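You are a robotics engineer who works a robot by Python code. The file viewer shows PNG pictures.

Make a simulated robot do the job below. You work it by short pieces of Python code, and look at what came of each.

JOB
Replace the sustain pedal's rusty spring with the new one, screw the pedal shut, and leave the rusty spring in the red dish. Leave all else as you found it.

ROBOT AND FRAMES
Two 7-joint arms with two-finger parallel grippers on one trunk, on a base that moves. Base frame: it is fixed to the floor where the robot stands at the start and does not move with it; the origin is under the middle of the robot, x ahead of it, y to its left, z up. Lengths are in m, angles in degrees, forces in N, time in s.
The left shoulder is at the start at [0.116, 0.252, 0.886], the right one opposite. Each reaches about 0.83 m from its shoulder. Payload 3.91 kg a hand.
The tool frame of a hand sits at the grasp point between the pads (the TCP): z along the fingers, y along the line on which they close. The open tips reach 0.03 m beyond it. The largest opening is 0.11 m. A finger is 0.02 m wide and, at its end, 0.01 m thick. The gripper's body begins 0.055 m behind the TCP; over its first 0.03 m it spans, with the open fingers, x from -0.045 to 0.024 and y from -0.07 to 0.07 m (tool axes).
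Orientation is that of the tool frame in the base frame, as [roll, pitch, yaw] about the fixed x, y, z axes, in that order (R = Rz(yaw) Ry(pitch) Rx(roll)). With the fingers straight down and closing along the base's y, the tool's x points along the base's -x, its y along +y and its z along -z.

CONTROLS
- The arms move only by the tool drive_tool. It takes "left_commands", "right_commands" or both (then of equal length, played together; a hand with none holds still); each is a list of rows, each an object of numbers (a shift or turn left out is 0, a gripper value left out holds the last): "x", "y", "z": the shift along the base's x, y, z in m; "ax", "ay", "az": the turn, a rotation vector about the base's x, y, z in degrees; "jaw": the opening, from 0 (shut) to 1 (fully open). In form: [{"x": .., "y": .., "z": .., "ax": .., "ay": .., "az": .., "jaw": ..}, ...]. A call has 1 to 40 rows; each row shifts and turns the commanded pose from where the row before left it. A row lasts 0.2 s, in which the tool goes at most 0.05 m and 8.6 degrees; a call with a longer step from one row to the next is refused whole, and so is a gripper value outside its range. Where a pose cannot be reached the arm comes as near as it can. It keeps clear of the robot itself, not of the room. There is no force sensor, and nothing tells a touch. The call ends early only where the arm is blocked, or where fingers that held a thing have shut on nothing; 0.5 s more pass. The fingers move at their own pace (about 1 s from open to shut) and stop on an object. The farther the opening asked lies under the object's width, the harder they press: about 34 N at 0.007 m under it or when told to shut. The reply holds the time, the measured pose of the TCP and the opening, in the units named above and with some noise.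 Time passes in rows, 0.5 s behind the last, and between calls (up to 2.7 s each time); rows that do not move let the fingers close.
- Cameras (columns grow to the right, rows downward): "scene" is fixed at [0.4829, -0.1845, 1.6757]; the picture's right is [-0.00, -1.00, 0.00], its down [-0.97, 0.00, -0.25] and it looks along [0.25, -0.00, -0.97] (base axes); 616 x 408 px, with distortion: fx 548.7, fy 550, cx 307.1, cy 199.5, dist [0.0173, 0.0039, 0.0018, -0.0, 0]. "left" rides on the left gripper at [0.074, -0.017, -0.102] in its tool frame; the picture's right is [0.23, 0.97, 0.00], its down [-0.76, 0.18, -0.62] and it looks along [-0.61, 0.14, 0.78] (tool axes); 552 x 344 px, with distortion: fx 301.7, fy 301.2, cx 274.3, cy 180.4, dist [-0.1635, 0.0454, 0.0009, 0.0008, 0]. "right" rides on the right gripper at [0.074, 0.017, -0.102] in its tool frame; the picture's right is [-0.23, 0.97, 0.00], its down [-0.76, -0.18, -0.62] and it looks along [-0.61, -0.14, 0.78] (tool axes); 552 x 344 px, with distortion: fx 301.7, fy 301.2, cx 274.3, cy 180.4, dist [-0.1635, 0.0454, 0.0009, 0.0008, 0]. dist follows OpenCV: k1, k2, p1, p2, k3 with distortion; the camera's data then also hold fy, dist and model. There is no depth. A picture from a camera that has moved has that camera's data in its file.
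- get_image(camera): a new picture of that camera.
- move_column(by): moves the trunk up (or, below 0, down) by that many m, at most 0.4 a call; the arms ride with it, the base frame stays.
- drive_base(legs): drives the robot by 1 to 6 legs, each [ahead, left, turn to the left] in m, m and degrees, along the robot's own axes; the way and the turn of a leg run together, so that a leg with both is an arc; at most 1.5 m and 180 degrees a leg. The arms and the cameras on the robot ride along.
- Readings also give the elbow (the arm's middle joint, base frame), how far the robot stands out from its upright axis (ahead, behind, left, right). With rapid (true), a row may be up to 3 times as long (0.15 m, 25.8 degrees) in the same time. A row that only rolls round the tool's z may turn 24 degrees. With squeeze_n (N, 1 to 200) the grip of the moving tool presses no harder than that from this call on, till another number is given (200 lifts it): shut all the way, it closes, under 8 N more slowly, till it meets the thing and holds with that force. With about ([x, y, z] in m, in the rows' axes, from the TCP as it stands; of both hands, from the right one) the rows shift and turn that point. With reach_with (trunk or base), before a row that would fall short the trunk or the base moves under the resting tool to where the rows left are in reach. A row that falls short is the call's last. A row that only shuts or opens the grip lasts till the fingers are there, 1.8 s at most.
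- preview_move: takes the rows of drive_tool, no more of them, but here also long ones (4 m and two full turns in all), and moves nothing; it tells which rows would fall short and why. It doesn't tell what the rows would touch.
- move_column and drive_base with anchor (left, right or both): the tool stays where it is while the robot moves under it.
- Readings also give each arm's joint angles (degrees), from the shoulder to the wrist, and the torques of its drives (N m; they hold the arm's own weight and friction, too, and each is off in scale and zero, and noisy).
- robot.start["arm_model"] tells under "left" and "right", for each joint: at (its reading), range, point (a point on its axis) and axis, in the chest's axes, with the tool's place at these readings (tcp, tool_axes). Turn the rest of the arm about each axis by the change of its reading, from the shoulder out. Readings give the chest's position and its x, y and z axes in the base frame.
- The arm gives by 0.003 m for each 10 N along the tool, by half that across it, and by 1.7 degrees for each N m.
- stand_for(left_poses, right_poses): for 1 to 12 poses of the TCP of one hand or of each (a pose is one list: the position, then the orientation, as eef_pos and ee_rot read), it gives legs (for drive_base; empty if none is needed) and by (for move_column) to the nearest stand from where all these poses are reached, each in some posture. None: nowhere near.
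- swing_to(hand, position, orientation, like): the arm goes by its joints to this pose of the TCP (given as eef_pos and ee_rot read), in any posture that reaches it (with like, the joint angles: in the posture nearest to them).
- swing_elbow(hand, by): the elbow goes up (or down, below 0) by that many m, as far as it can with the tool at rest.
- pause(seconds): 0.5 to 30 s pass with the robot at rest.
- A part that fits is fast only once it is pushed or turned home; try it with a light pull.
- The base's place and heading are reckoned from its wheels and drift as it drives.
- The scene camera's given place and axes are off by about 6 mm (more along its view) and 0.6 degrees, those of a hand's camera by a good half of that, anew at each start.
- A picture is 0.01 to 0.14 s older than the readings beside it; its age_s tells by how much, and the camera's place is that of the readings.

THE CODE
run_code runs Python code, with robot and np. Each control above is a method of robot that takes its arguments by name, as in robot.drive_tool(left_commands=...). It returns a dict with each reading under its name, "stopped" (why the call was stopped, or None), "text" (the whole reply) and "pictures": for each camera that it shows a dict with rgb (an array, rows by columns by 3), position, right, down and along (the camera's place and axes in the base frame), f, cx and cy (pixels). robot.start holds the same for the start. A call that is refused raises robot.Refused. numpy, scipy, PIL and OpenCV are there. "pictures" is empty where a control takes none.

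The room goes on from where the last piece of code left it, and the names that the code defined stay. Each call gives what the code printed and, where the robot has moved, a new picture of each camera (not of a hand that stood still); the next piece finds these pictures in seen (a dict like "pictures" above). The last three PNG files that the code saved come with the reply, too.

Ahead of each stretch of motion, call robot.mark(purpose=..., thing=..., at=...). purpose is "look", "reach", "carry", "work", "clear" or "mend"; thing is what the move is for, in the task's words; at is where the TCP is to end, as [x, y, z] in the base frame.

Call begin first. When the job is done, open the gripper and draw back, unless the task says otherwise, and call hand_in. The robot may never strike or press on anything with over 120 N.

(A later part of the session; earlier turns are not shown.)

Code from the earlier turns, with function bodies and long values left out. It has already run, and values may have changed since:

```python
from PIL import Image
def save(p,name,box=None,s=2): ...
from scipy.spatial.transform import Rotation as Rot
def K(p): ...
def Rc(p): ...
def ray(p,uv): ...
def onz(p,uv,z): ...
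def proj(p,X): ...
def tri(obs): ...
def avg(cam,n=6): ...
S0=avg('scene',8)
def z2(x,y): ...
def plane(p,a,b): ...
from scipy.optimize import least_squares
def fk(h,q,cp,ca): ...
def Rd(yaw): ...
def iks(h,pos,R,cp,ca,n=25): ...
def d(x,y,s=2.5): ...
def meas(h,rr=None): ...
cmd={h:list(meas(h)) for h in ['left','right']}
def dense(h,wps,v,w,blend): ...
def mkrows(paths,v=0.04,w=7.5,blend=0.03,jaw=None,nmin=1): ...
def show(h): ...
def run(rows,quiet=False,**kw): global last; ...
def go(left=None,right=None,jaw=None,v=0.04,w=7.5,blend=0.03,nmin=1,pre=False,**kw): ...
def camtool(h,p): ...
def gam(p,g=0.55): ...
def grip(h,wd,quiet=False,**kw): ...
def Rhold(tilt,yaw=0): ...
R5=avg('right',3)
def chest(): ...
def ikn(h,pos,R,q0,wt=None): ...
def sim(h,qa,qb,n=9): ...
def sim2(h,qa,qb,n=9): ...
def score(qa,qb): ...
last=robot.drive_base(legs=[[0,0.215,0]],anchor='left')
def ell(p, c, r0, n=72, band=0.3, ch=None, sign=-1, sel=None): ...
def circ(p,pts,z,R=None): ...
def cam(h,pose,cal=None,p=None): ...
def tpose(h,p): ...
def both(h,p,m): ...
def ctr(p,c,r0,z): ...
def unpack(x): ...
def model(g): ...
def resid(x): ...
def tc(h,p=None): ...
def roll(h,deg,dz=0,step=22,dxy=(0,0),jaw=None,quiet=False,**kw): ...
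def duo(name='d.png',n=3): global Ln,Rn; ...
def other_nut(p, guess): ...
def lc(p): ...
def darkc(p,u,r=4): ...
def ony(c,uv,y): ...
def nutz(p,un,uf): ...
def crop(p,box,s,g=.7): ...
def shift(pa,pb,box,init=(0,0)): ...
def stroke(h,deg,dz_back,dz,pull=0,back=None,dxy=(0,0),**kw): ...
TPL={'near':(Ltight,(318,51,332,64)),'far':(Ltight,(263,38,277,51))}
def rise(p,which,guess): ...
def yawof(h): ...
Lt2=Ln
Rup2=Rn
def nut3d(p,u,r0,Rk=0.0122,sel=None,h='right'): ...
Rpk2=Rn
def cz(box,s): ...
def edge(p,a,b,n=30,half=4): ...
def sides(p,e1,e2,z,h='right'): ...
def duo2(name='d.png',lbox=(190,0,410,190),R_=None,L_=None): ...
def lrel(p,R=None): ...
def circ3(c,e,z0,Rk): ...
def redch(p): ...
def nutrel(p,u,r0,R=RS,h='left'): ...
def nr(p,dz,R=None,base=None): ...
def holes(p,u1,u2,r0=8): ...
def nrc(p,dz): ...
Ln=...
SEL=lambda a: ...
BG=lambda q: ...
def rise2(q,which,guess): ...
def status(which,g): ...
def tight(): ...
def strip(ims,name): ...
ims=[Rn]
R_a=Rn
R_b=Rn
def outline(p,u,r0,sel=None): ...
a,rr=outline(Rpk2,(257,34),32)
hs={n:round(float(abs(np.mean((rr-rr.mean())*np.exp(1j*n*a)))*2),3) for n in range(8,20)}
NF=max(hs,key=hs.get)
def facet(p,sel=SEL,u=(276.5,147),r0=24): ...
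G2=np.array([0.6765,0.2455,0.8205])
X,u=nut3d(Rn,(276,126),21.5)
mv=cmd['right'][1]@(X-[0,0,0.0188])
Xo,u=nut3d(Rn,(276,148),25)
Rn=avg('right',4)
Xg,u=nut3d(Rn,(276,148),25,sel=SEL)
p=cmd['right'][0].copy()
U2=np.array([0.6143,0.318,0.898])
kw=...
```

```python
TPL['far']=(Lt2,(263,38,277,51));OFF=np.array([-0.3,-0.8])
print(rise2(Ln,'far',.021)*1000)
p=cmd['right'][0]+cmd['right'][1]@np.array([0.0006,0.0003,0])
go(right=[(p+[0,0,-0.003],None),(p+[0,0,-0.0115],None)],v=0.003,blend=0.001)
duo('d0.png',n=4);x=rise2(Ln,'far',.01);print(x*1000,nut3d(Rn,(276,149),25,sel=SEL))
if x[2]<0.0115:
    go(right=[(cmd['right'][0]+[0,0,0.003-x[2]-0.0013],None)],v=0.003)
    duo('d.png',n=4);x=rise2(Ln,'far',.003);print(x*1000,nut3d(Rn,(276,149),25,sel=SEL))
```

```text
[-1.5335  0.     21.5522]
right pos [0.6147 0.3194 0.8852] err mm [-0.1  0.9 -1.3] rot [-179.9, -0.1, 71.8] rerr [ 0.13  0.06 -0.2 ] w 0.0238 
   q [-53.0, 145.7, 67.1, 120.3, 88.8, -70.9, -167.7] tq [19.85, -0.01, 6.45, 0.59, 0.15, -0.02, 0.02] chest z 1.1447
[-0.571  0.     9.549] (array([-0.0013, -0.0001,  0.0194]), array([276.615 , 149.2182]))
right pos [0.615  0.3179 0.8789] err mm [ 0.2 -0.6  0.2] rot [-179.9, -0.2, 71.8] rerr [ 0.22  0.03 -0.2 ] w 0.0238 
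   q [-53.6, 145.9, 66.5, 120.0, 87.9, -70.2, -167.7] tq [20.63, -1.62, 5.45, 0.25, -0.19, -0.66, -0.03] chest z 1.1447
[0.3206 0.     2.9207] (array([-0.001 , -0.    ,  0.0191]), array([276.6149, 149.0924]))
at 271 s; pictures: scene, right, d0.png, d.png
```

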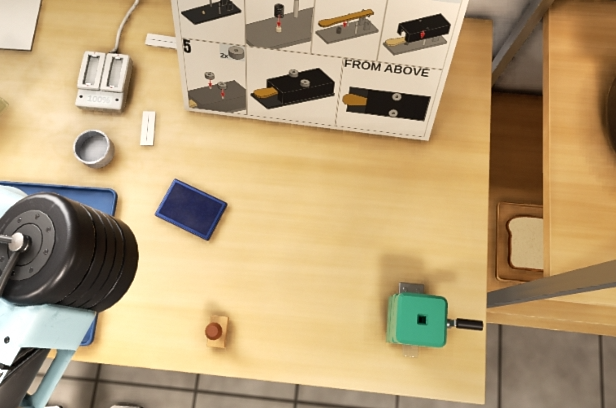

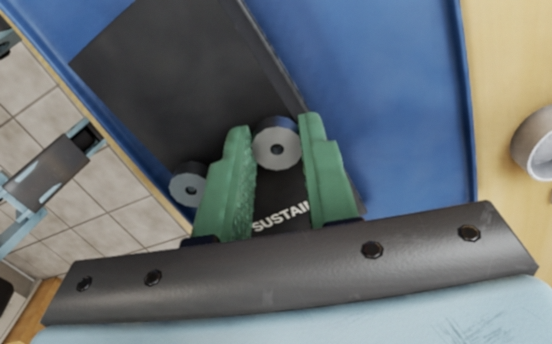

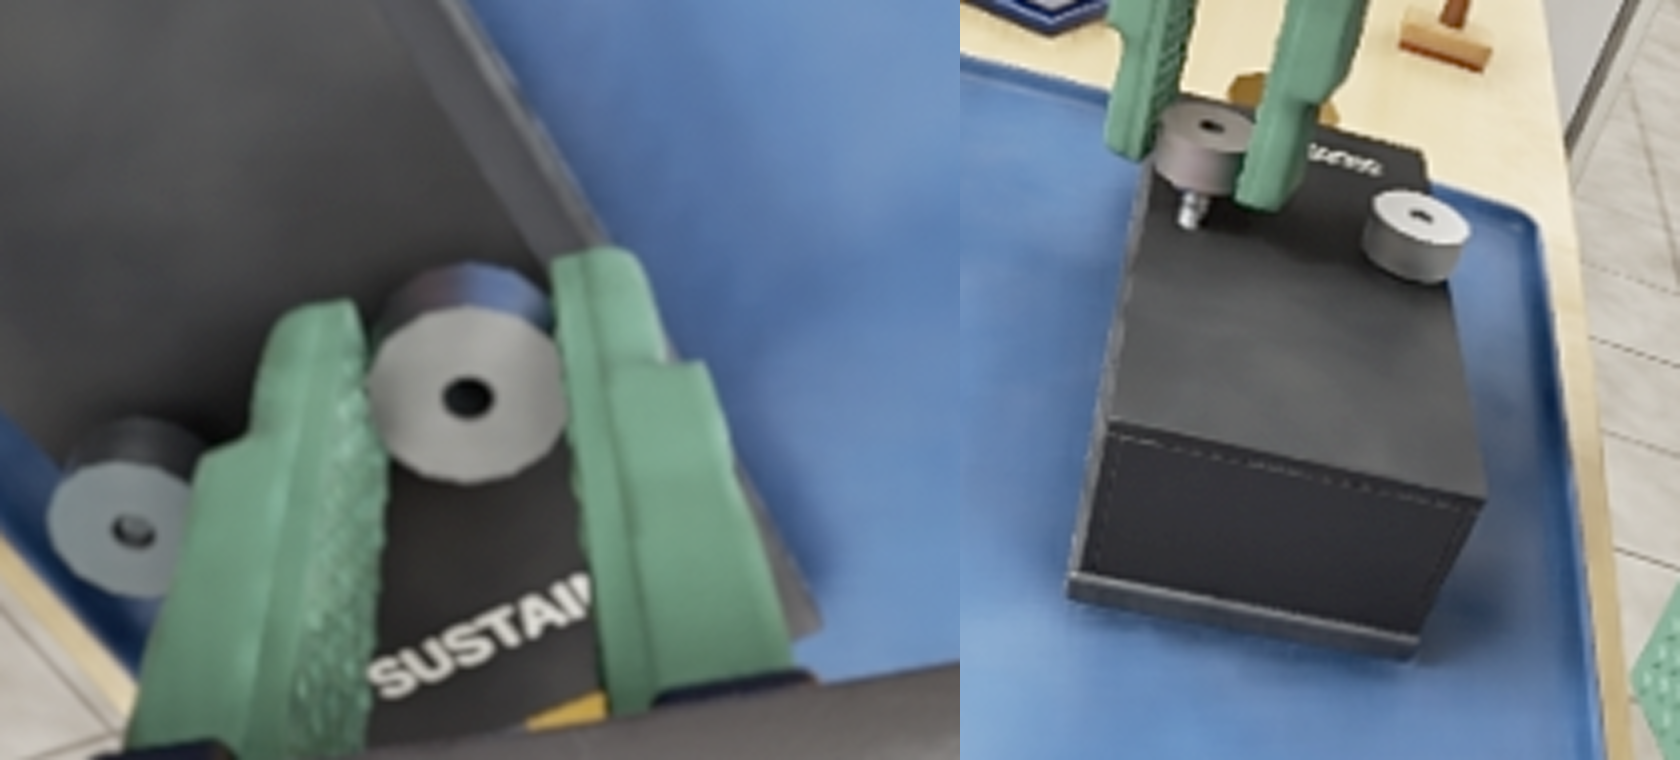

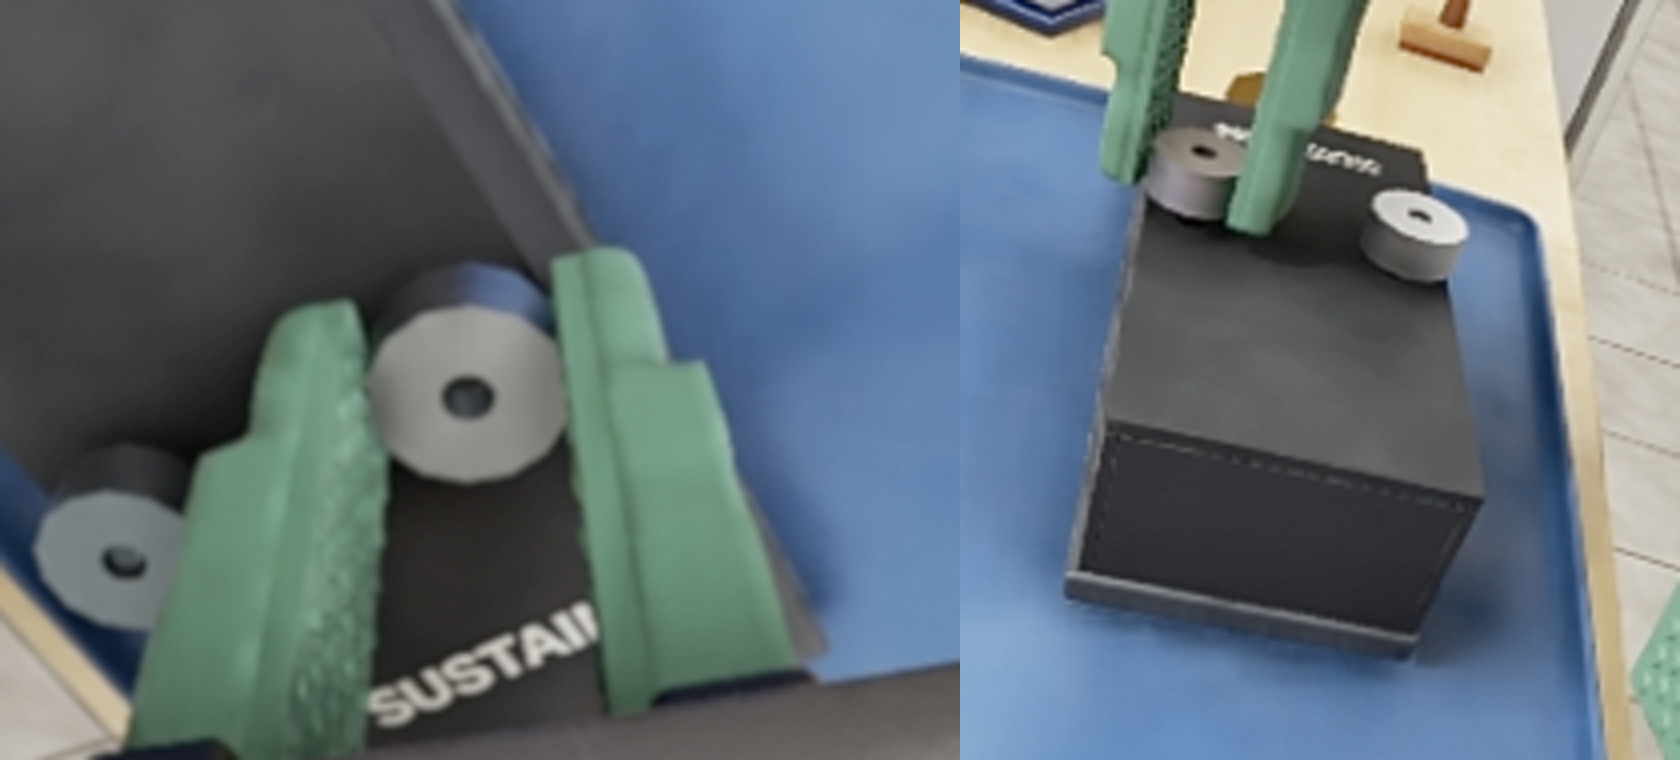

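```python
robot.mark(purpose='work',thing='second thumb nut (screw down)',at=[0.615,0.318,0.874])
offw=cmd['right'][1]@np.array([-0.0009,0,0]);rows=[]
for i in range(14):
    a0,a1=-330/14*i,-330/14*(i+1);dv=-(Rot.from_euler('z',a1,degrees=True).apply(offw)-Rot.from_euler('z',a0,degrees=True).apply(offw))
    rows.append(dict(az=-330/14,x=float(dv[0]),y=float(dv[1]),z=-0.0009/14))
ctr2=cmd['right'][0]+offw
run({'right':rows},quiet=True,squeeze_n=20);hh=status('far',.002)
if hh<0.0025:
    stroke('right',-330,0.0008,-0.0010,dxy=(ctr2-cmd['right'][0])[:2],quiet=True);hh=status('far',.001)
    if not tight(): stroke('right',-330,0.0,-0.0009,quiet=True);hh=status('far',.0002)
```

```text
h [0.37 0.   2.46] facet (-11.0, 0.1) inhand [-0.0014 -0.0001  0.0197] base [-0.29 -0.81] err [-0.4 -1.1 -0.5] [-0.   0.1 -0.1] w 0.0238 tq [18.78, -1.23, 5.16, 1.16, 0.35, -0.49, 0.0] q7 162.3
h [0.34 0.   1.6 ] facet (10.1, 0.1) inhand [ 0.0006 -0.0001  0.0201] base [ 0.01 -0.65] err [-0.2 -1.4  0.5] [-0.1 -0.1 -0.5] w 0.0223 tq [19.16, -0.45, 5.77, 1.71, 0.68, -0.12, 0.04] q7 162.7
h [0.41 0.   0.55] facet (5.2, 0.11) inhand [ 0.0006 -0.0001  0.0193] base [-0.1  -0.57] err [-0.5 -2.3 -2.2] [ 0.1  0.  -0.2] w 0.0238 tq [18.8, -0.22, 5.65, 1.44, 0.61, -0.01, -0.05] q7 162.2
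at 290 s; pictures: scene, right, d.png
```

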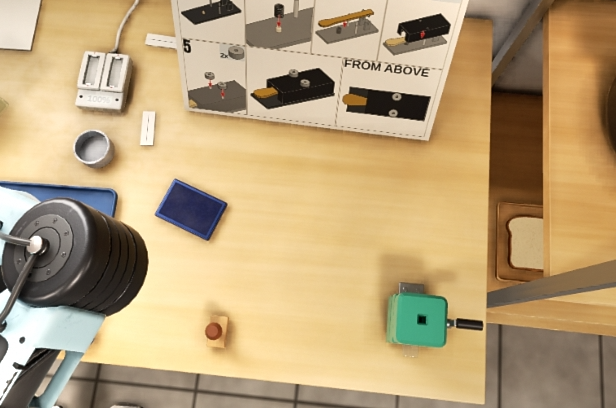

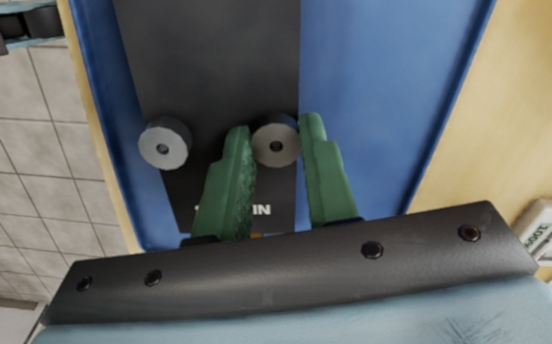

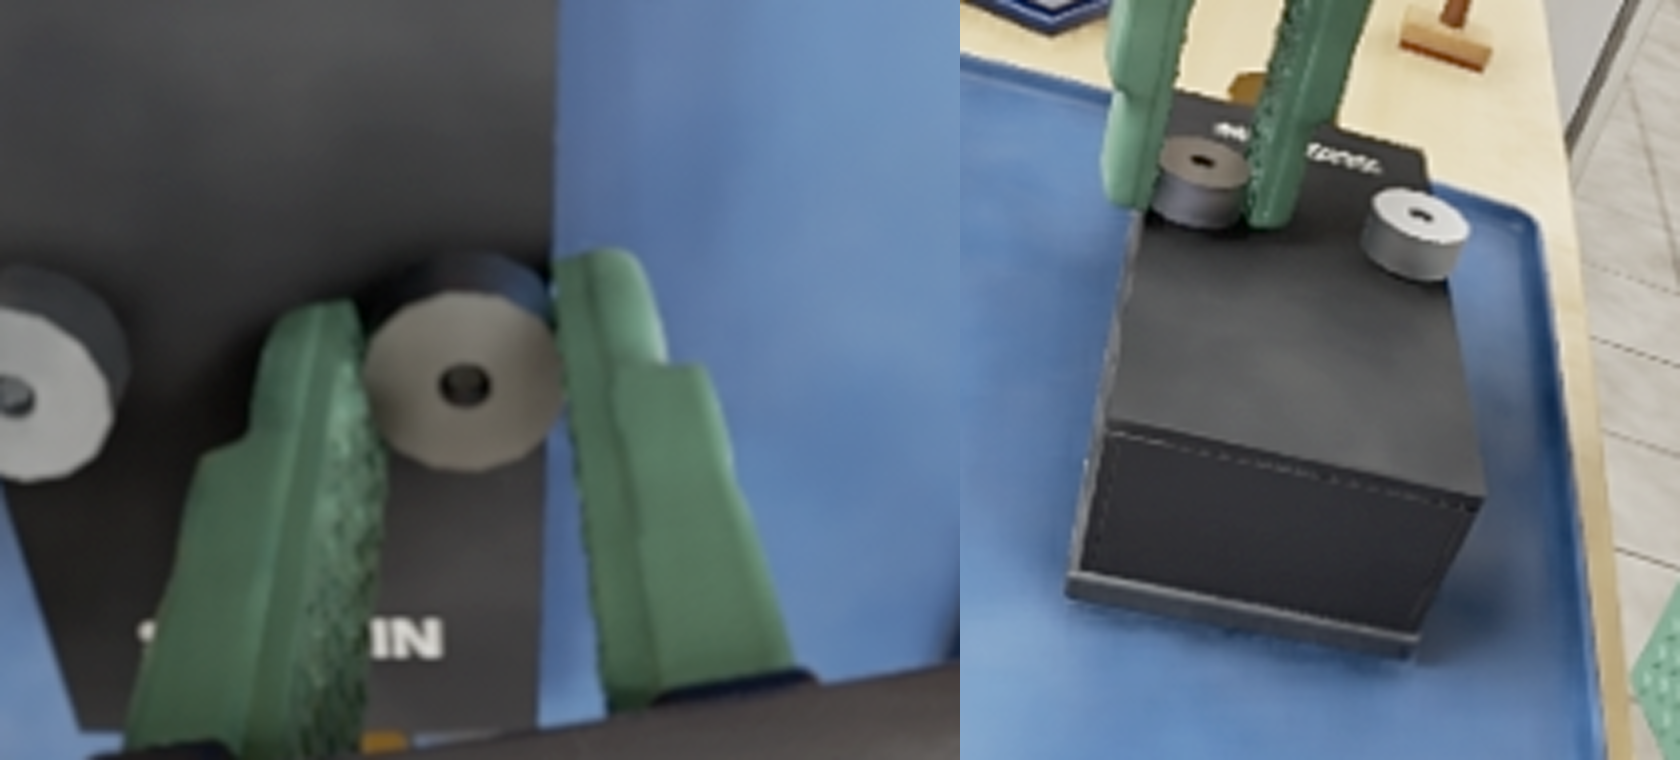

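```python
def st2():
    global Rn,Ln
    Rn=avg('right',4);Ln=avg('left',3);b=BG(Ln)
    print('facet',facet(Rn),'base',b.round(2),'w',last['right_gripper_width'],'tq7',last['right_joint torques'][6],'yaw',last['right_ee_rot'][2]);return abs(b[0])>1.2
stroke('right',-75,-0.0003,-0.0002,back=300,quiet=True,squeeze_n=28);tot=75;moved=st2()
while last['right_joint torques'][6]<0.4 and tot<260 and not moved and not last['stopped']:
    s_=16 if last['right_joint torques'][6]<0.15 else 8
    roll('right',-s_,dz=-0.001*s_/360,step=8,quiet=True);tot+=s_;print(tot,end=' ');moved=st2()
duo('d.png',n=4)
```

```text
facet (-3.7, 0.1) base [-0.29 -0.32] w 0.0224 tq7 0.0 yaw -33.4
91 facet (-3.3, 0.1) base [ 0.13 -0.92] w 0.0224 tq7 0.08 yaw -49.0
107 facet (-3.5, 0.11) base [-0.35 -0.43] w 0.0224 tq7 0.26 yaw -64.9
115 facet (-3.1, 0.11) base [-0.08 -0.66] w 0.0225 tq7 0.48 yaw -72.7
at 297 s; pictures: scene, right, d.png
```

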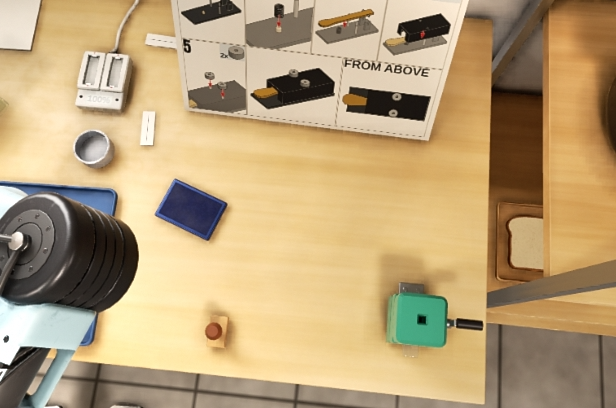

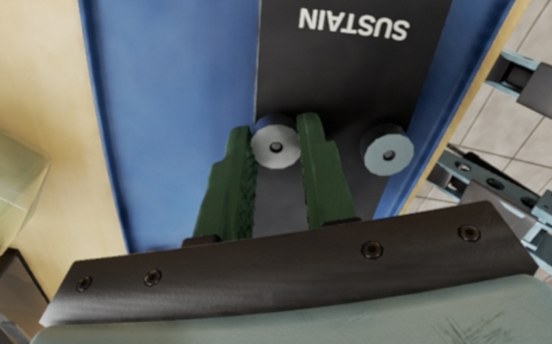

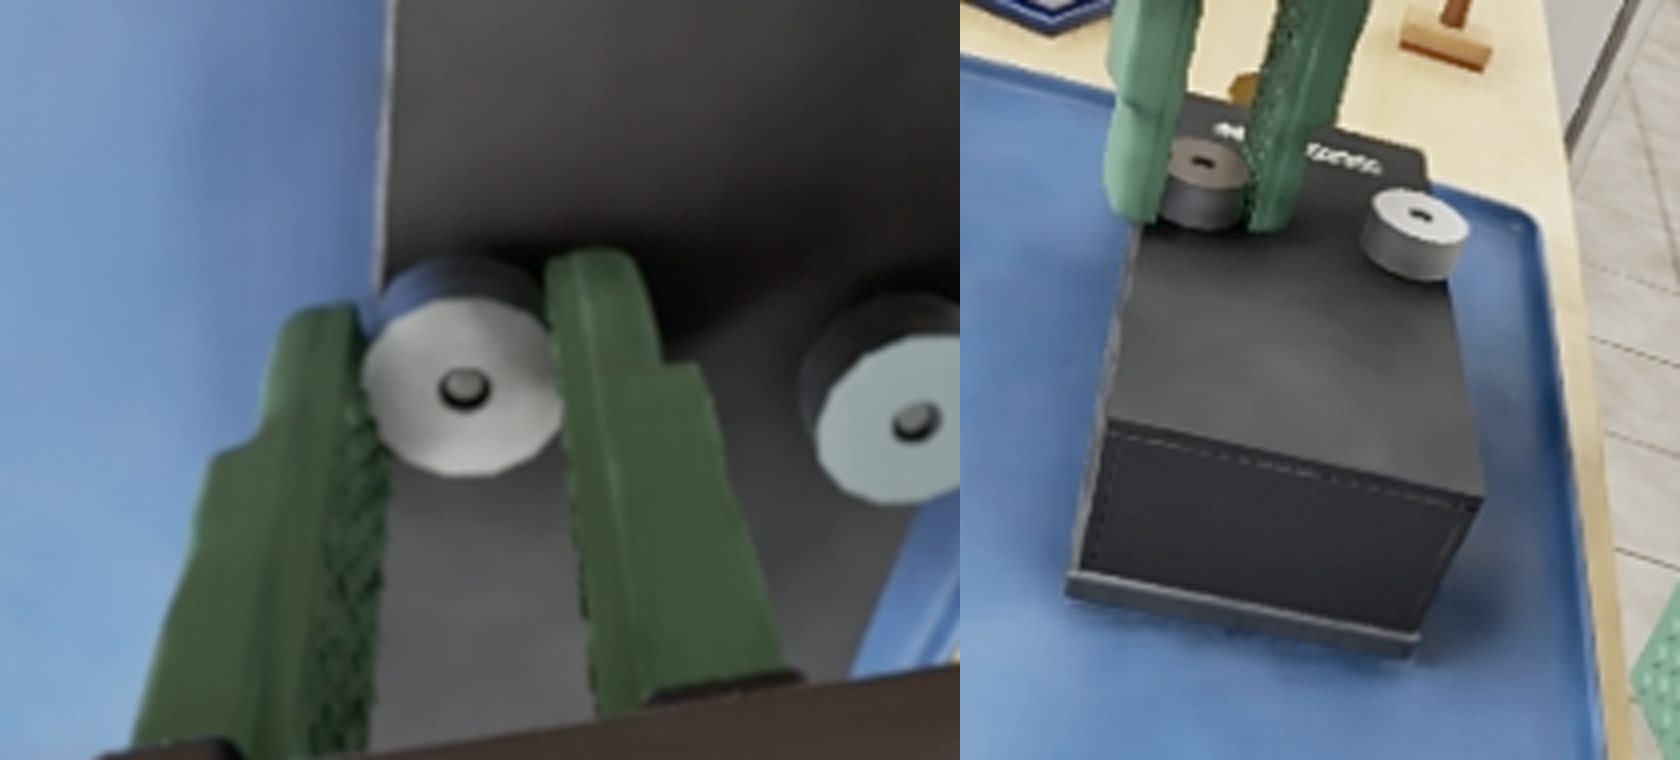

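```python
roll('right',-3,step=3,quiet=True);st2()
robot.mark(purpose='clear',thing='second thumb nut',at=[0.615,0.318,0.9])
grip('right',0.038)
cmd['right'][0]=cmd['right'][0]+0.7*(meas('right')[0]-cmd['right'][0])
robot.mark(purpose='reach',thing='sustain pedal',at=[0.587,0.286,0.8325])
p=cmd['right'][0].copy();GP=np.array([0.5868,0.286,0.8325])
rows=mkrows({'right':[(p+[0,0,0.028],Rd(282),0.012),(GP+[0,0,0.07],Rd(270.8),0.015),(GP+[0,0,0.055],None,0.012)]},blend=0.01)
for i,r_ in enumerate(rows['right']):
    if i>=4: r_['jaw']=0.10/0.11
run(rows)
Rn=avg('right',5);Ln=avg('left',6);duo2('c1.png')
a,b=nut3d(Rn,(232,183),18.5),nut3d(Rn,(331,164),21,sel=lambda a:60<a<300);print(a,b)
OFF=np.array([-0.3,-0.8]);print('far',rise2(Ln,'far',0)*1000);OFF=np.array([0.1,-0.8]);print('near',rise2(Ln,'near',0)*1000)
```

```text
facet (-3.1, 0.11) base [-0.17 -0.71] w 0.0225 tq7 0.55 yaw -75.4
right pos [0.6144 0.3155 0.8739] err mm [-0.1 -2.1 -2.1] rot [-179.8, 0.0, -76.0] rerr [ 0.05 -0.19 -0.  ] w 0.0385 
   q [-53.8, 145.9, 65.6, 120.0, 87.2, -69.5, -19.6] tq [20.3, -0.81, 6.32, 0.51, 0.11, -0.13, -0.02] chest z 1.1461
right pos [0.5879 0.2859 0.8866] err mm [ 1.1 -0.1 -0.9] rot [179.9, 0.1, -89.2] rerr [0.1 0.1 0. ] w 0.0998 
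   q [-51.3, 139.2, 64.7, 127.8, 86.6, -70.6, -5.6] tq [17.99, 0.86, 5.73, 0.95, 0.04, -0.02, -0.12] chest z 1.1457
(array([-0.0205, -0.0298,  0.0218]), array([229.9527, 187.1591])) (array([-0.0068,  0.0256,  0.0045]), array([336.9937, 167.1703]))
far [0.7671 0.     0.1995]
near [ 0.1919  0.     -0.0912]
at 300 s; pictures: scene, right, c1.png
```

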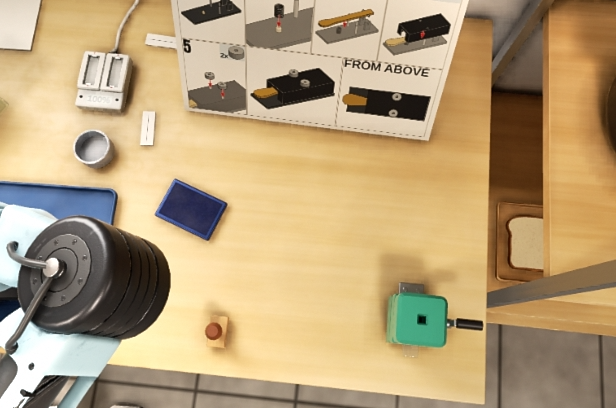

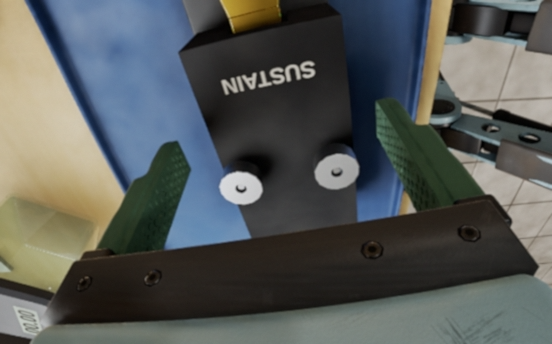

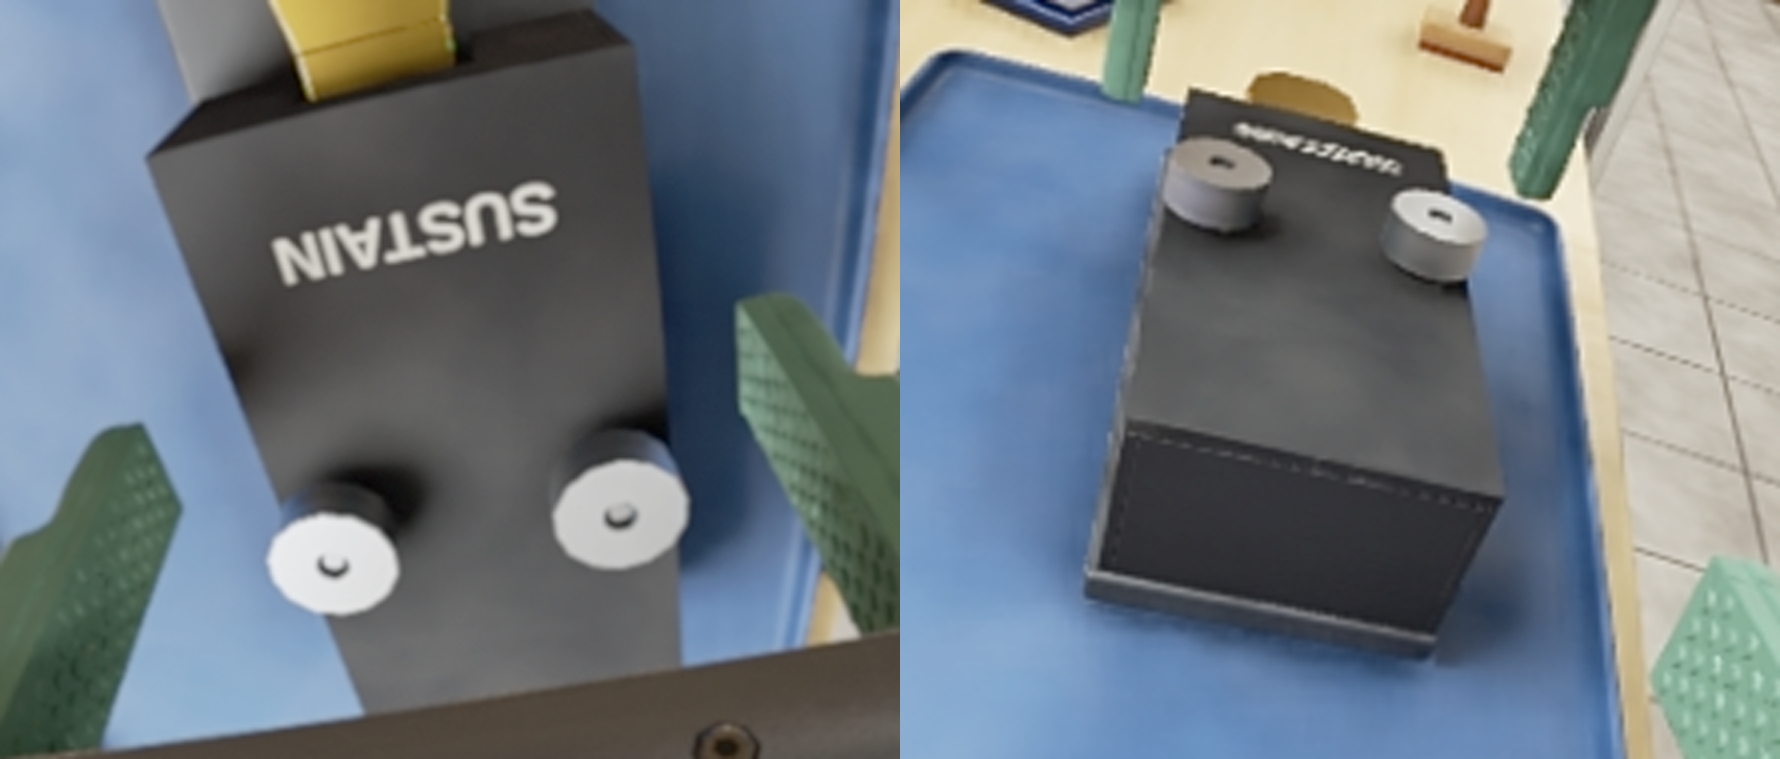

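```python
a,b=nut3d(Rn,(241,187),19.5)[0],nut3d(Rn,(337,171),20.5)[0];print(a,b)
Z3=cz((130,0),3);e1=edge(Rn,Z3(150,165),Z3(270,475),half=3);e2=edge(Rn,Z3(636,50),Z3(664,400),half=3);print(sides(Rn,e1,e2,.047))
c=tc('right',Rn);mid=np.mean([np.median([onz(c,u,.047)[1] for u in e]) for e in [e1,e2]]);mid=float(np.clip(mid,-.002,.002))
go(right=[(GP+[-mid,0,0.001],None)],v=0.022)
grip('right',0,squeeze_n=200)
Rn=avg('right',4);Rf0=Rn;print(shift(R5,Rn,(185,95,335,155)))
robot.mark(purpose='carry',thing='sustain pedal',at=[0.735,-0.319,0.827])
go(right=[(cmd['right'][0]+[0,0,0.014],None)],v=0.005)
Rn=avg('right',4);Ln=avg('left',4);duo2('c1.png');print('tongue',shift(Rf0,Rn,(175,2,285,50)),'text',shift(Rf0,Rn,(185,95,335,155)))
```

```text
[-0.0285 -0.0269  0.0293] [-0.0291  0.0274  0.0298]
z 0.0470 slopes deg 0.28 0.46  y0 -0.0387 0.0405 mid 0.0009 width 0.0791
right pos [0.5857 0.2845 0.8337] err mm [-0.1 -1.5  0.2] rot [179.8, 0.0, -89.2] rerr [-0.   0.2 -0. ] w 0.0998 
   q [-57.2, 141.0, 61.0, 125.2, 78.9, -66.7, -3.8] tq [18.89, 0.15, 5.9, 1.51, 0.12, -0.07, 0.02] chest z 1.1454
right pos [0.5859 0.2846 0.8338] err mm [ 0.1 -1.4  0.3] rot [179.9, 0.1, -89.2] rerr [0.1 0.1 0. ] w 0.0796 
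   q [-57.2, 141.0, 61.0, 125.3, 78.8, -66.7, -3.7] tq [17.52, -0.19, 5.3, 2.24, 1.01, -0.13, -0.31] chest z 1.1454
[2.7149 1.0582]
right pos [0.5873 0.2853 0.8476] err mm [ 1.5 -0.7  0.1] rot [179.8, -0.2, -89.3] rerr [-0.2  0.2 -0.1] w 0.0796 
   q [-55.8, 140.4, 62.3, 126.1, 80.8, -68.3, -4.2] tq [22.71, -0.51, 9.19, 1.43, 0.07, 0.15, -0.05] chest z 1.1454
tongue [-0.0275  0.0012] text [ 0.0145 -0.005 ]
at 304 s; pictures: scene, right, c1.png
```

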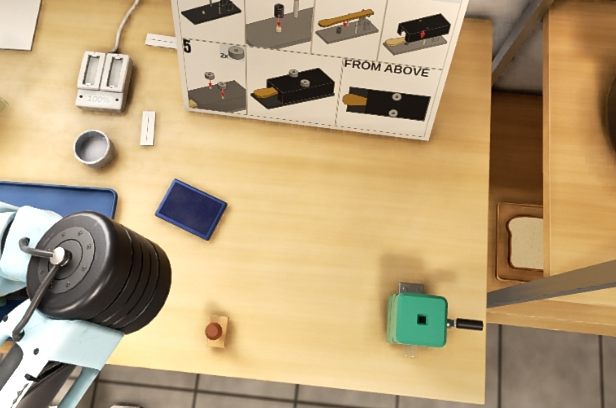

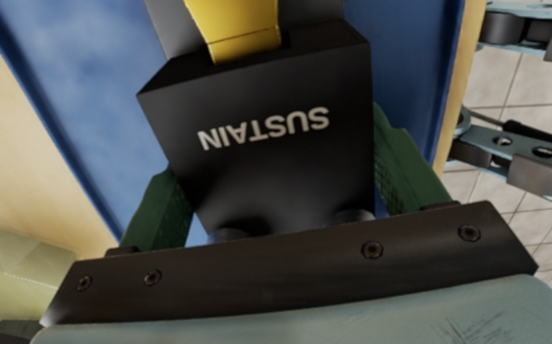

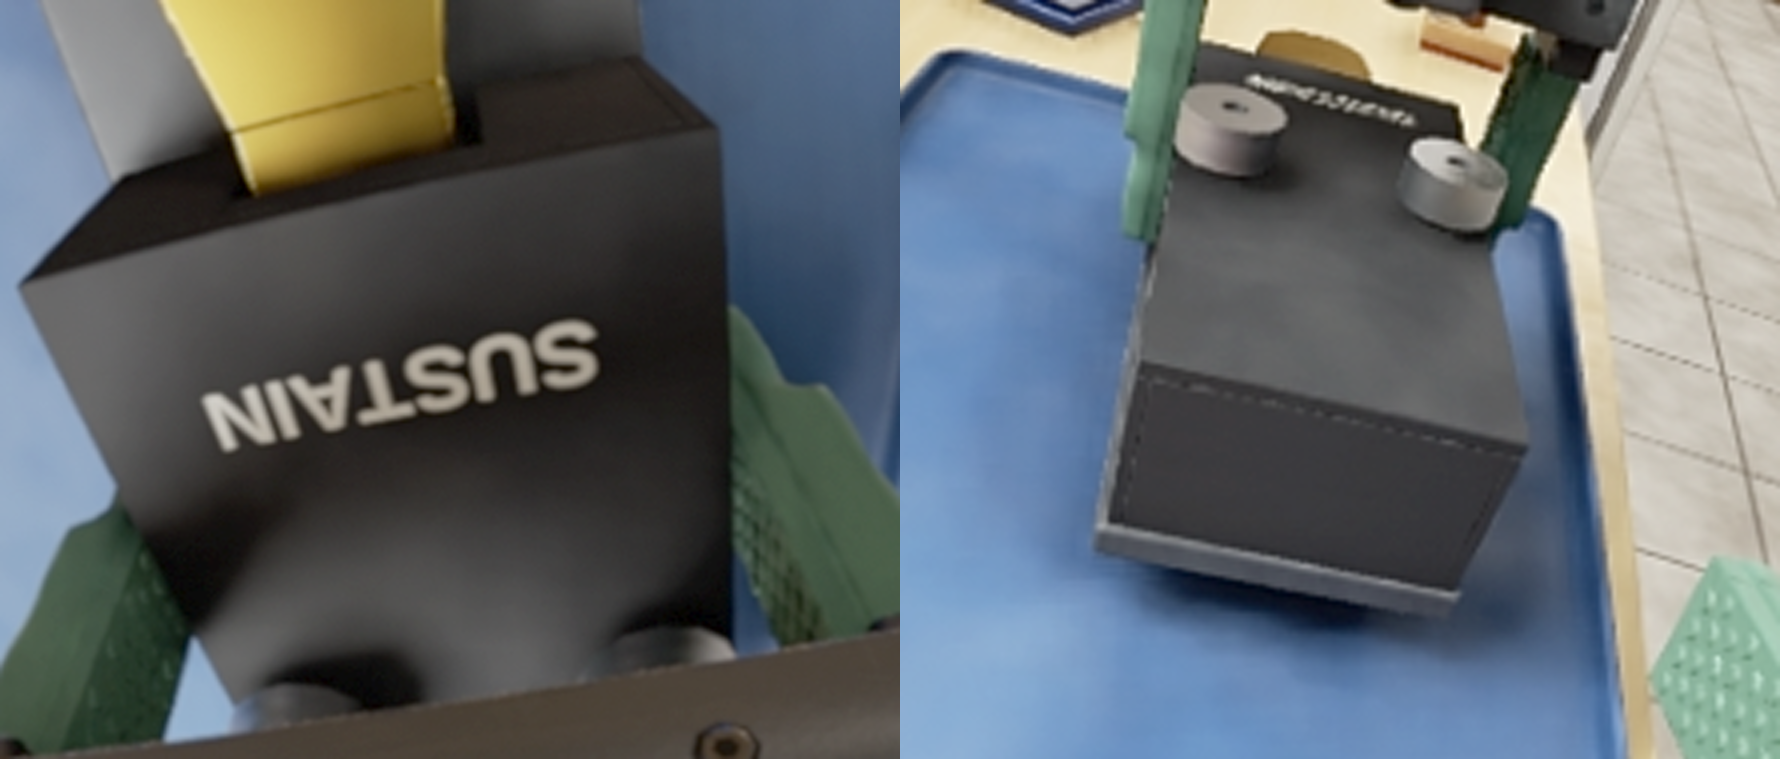

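```python
p=cmd['right'][0].copy()
go(right=[(p+[0,0,0.05],None,0.025),([0.62,0.14,0.9],Rd(268))],blend=0.03)
last=robot.drive_base(legs=[[0,-0.21,0]]);print(last['text'])
for h in cmd: cmd[h]=list(meas(h))
H=np.array([0.7347,-0.3195,0.8265])
kw=dict(right=[(H+[-0.005,0.005,0.07],Rd(262.8)),(H+[0,0,0.014],None,0.02)],blend=0.025)
go(pre=True,**kw)
```

```text
right pos [0.6194 0.1411 0.9011] err mm [-0.6  1.1  1.1] rot [179.8, -0.2, -91.7] rerr [-0.19  0.21  0.3 ] w 0.0796 
   q [-45.1, 116.2, 60.4, 123.2, 89.2, -74.7, -31.1] tq [21.64, 4.45, 10.15, 0.07, 0.36, -0.14, -0.12] chest z 1.1444
time: 309.4
left_eef_pos: [0.6097, 0.3111, 0.9005]
left_ee_rot: [178.9, -77.7, -88.8]
left_gripper_width: 0.1101
left_joint angles: [64.9, 52.8, -62.5, 116.2, -52.2, 34.7, -75.1]
left_joint torques: [10.99, 5.22, 6.63, 5.2, 0.42, -0.26, 0.13]
left_elbow: [0.4203, 0.7354, 0.9681]
right_eef_pos: [0.6192, -0.0702, 0.9006]
right_ee_rot: [179.9, -0.2, -91.6]
right_gripper_width: 0.0796
right_joint angles: [-45.1, 116.2, 60.4, 123.3, 89.2, -74.7, -31.1]
right_joint torques: [21.7, 3.99, 10.34, 0.18, 0.23, -0.11, -0.01]
right_elbow: [0.4315, -0.3035, 1.1769]
trunk travel left (down, up): [-0.399, 0.116]
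robot x, y, heading: [0.205, 0.2412, 0.1]
stands out: [0.473, 0.291, 0.577, 0.614]
chest position: [0.2525, 0.2368, 1.1441]
chest axes: [[0.8913, -0.0035, -0.4535], [0.0038, 1.0, -0.0002], [0.4535, -0.0015, 0.8913]]
12 rows: every row is in reach
at 310 s; pictures: scene, right, left
```

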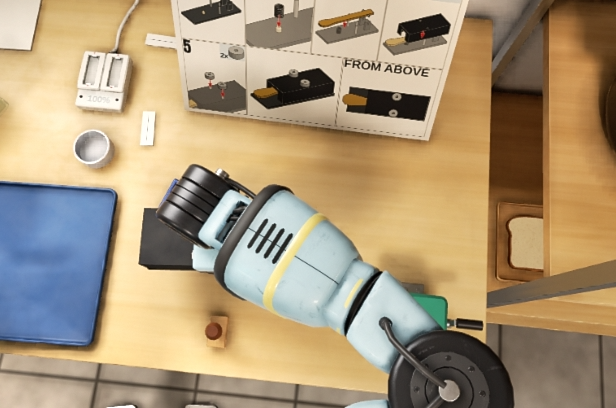

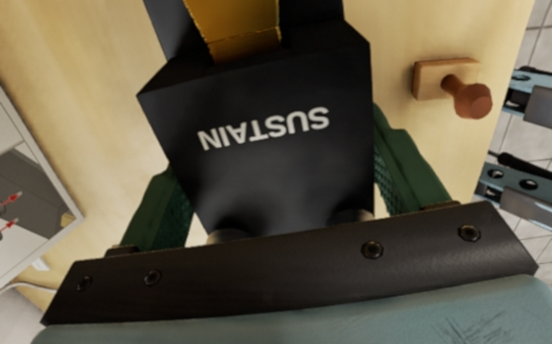

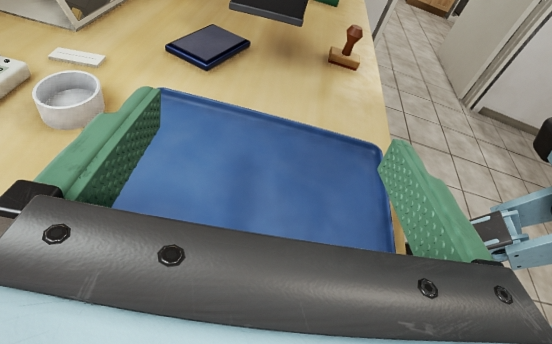

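```python
kw=dict(right=[(H+[-0.005,0.005,0.07],Rd(262.8)),(H+[0,0,0.012],None,0.02),(H+[0,0,-0.001],None,0.005)],blend=0.02)
go(**kw)
Rn=avg('right',3);print(shift(Rf0,Rn,(185,95,335,155)),shift(R5,Rn,(10,190,110,285)))
Image.fromarray(np.hstack([crop(R5,(0,0,450,300),2),crop(Rn,(0,0,450,300),2)])).save('r.png')
```

```text
right pos [ 0.7359 -0.3218  0.829 ] err mm [ 1.2 -2.3  3.5] rot [179.9, 0.0, -97.3] rerr [ 0.01  0.1  -0.1 ] w 0.0796 
   q [-54.3, 119.8, 51.7, 66.1, 107.9, -64.2, -82.6] tq [22.67, 4.51, 6.8, -1.66, 0.31, -0.23, 0.01] chest z 1.1429
[0.0648 0.0448] [ 4.312  -2.7905]
at 313 s; pictures: scene, right, r.png
```

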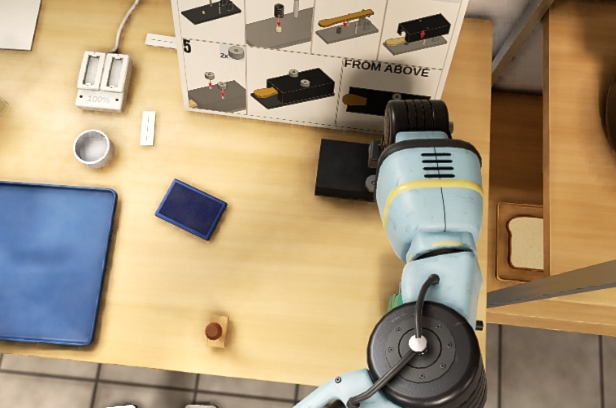

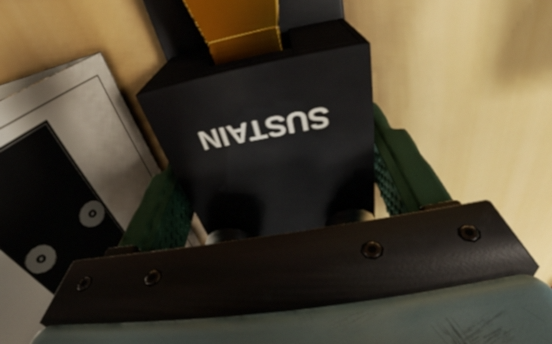

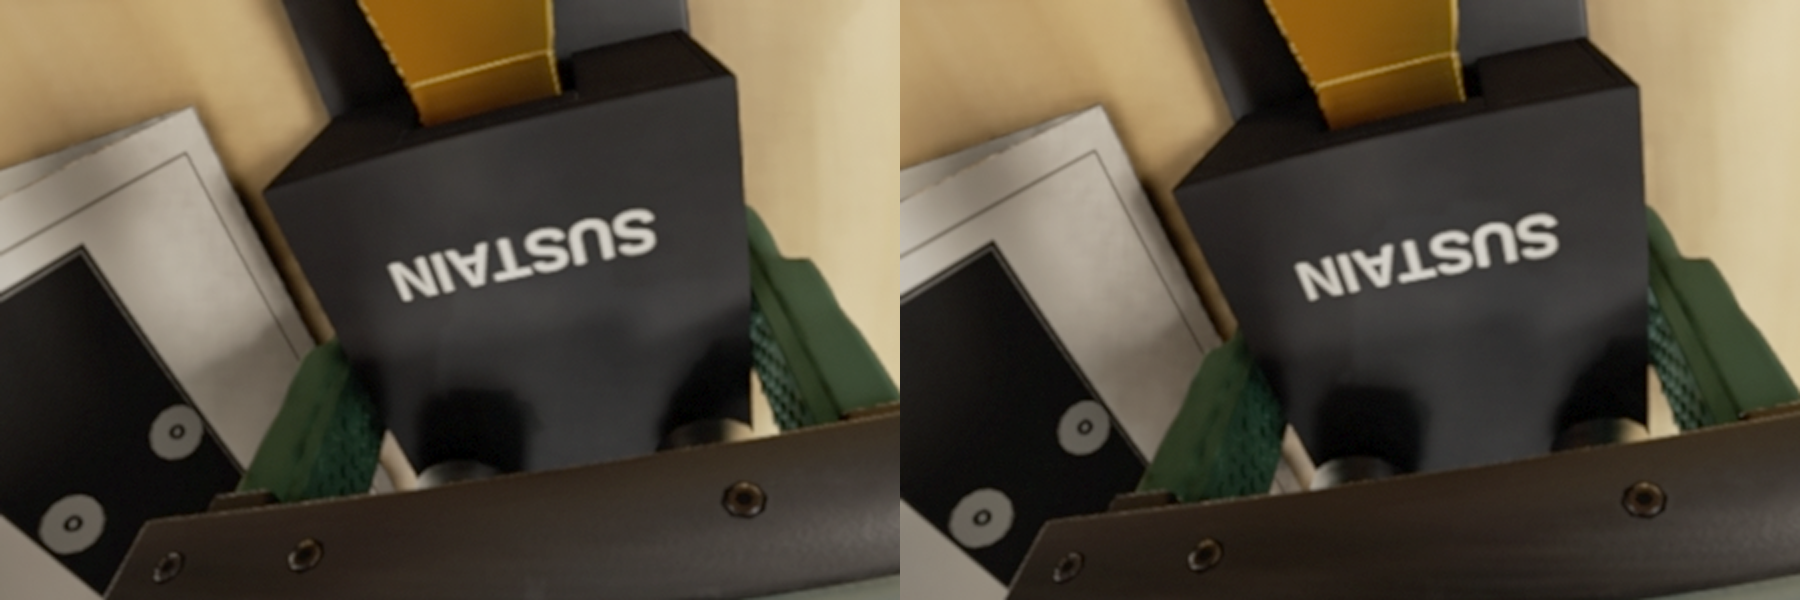

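```python
robot.mark(purpose='clear',thing='sustain pedal',at=[0.56,-0.03,1.02])
run({'right':[dict(z=-0.0008),dict(jaw=1.0)]})
p=cmd['right'][0].copy()
kw=dict(right=[(p+[0,0,0.095],None,0.025),([0.56,-0.03,1.02],Rd(270))],left=[([0.58,0.38,1.03],Rhold(0))],blend=0.025,w=8.2)
go(pre=True,**kw);go(**kw)
Sn=avg('scene',6);Ln=avg('left',4)
Image.fromarray(np.vstack([crop(S0,(0,0,616,408),1.6,1),crop(Sn,(0,0,616,408),1.6,1)])).save('s.png')
Image.fromarray(np.vstack([crop(S0,(300,120,480,230),6,.8),crop(Sn,(300,120,480,230),6,.8)])).save('s2.png')
save(Ln,'l.png',s=2.2)
for n,b in [('pedal',(310,135,470,215)),('sheet',(190,10,430,120)),('cup',(70,125,115,170)),('mat',(60,175,122,230)),('charger',(72,48,135,115))]: print(n,shift(S0,Sn,b))
```

```text
right pos [ 0.734  -0.32    0.8257] err mm [-0.7 -0.5  1. ] rot [179.9, 0.2, -97.3] rerr [ 0.21  0.07 -0.1 ] w 0.1096 
   q [-53.3, 120.5, 49.1, 65.9, 109.7, -63.0, -83.1] tq [20.38, 2.24, 4.97, -1.61, 0.06, -0.07, -0.03] chest z 1.1429
15 rows: every row is in reach
left pos [0.5785 0.3774 1.0296] err mm [-1.5 -2.6 -0.4] rot [-179.9, 0.0, -90.1] rerr [-0.  -0.1 -0.1] w 0.1101 
   q [124.6, 40.4, -81.3, 127.4, -77.1, 97.2, -1.6] tq [13.59, -0.37, 6.27, -0.62, -0.1, 0.0, 0.05] chest z 1.143
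right pos [ 0.5589 -0.0313  1.0213] err mm [-1.1 -1.3  1.3] rot [-179.9, 0.0, -90.3] rerr [-0.  -0.1 -0.3] w 0.1096 
   q [-19.0, 117.9, 56.9, 135.3, 108.3, -81.6, -23.9] tq [12.51, 6.66, 5.51, -2.18, 0.29, -0.11, -0.12] chest z 1.143
pedal [-0.5634 -0.3152]
sheet [-0.0035  0.0006]
cup [0.1454 0.1846]
mat [-0.6494 -0.2438]
charger [-0.0159 -0.118 ]
at 317 s; pictures: scene, right, left, s.png, s2.png, l.png
```

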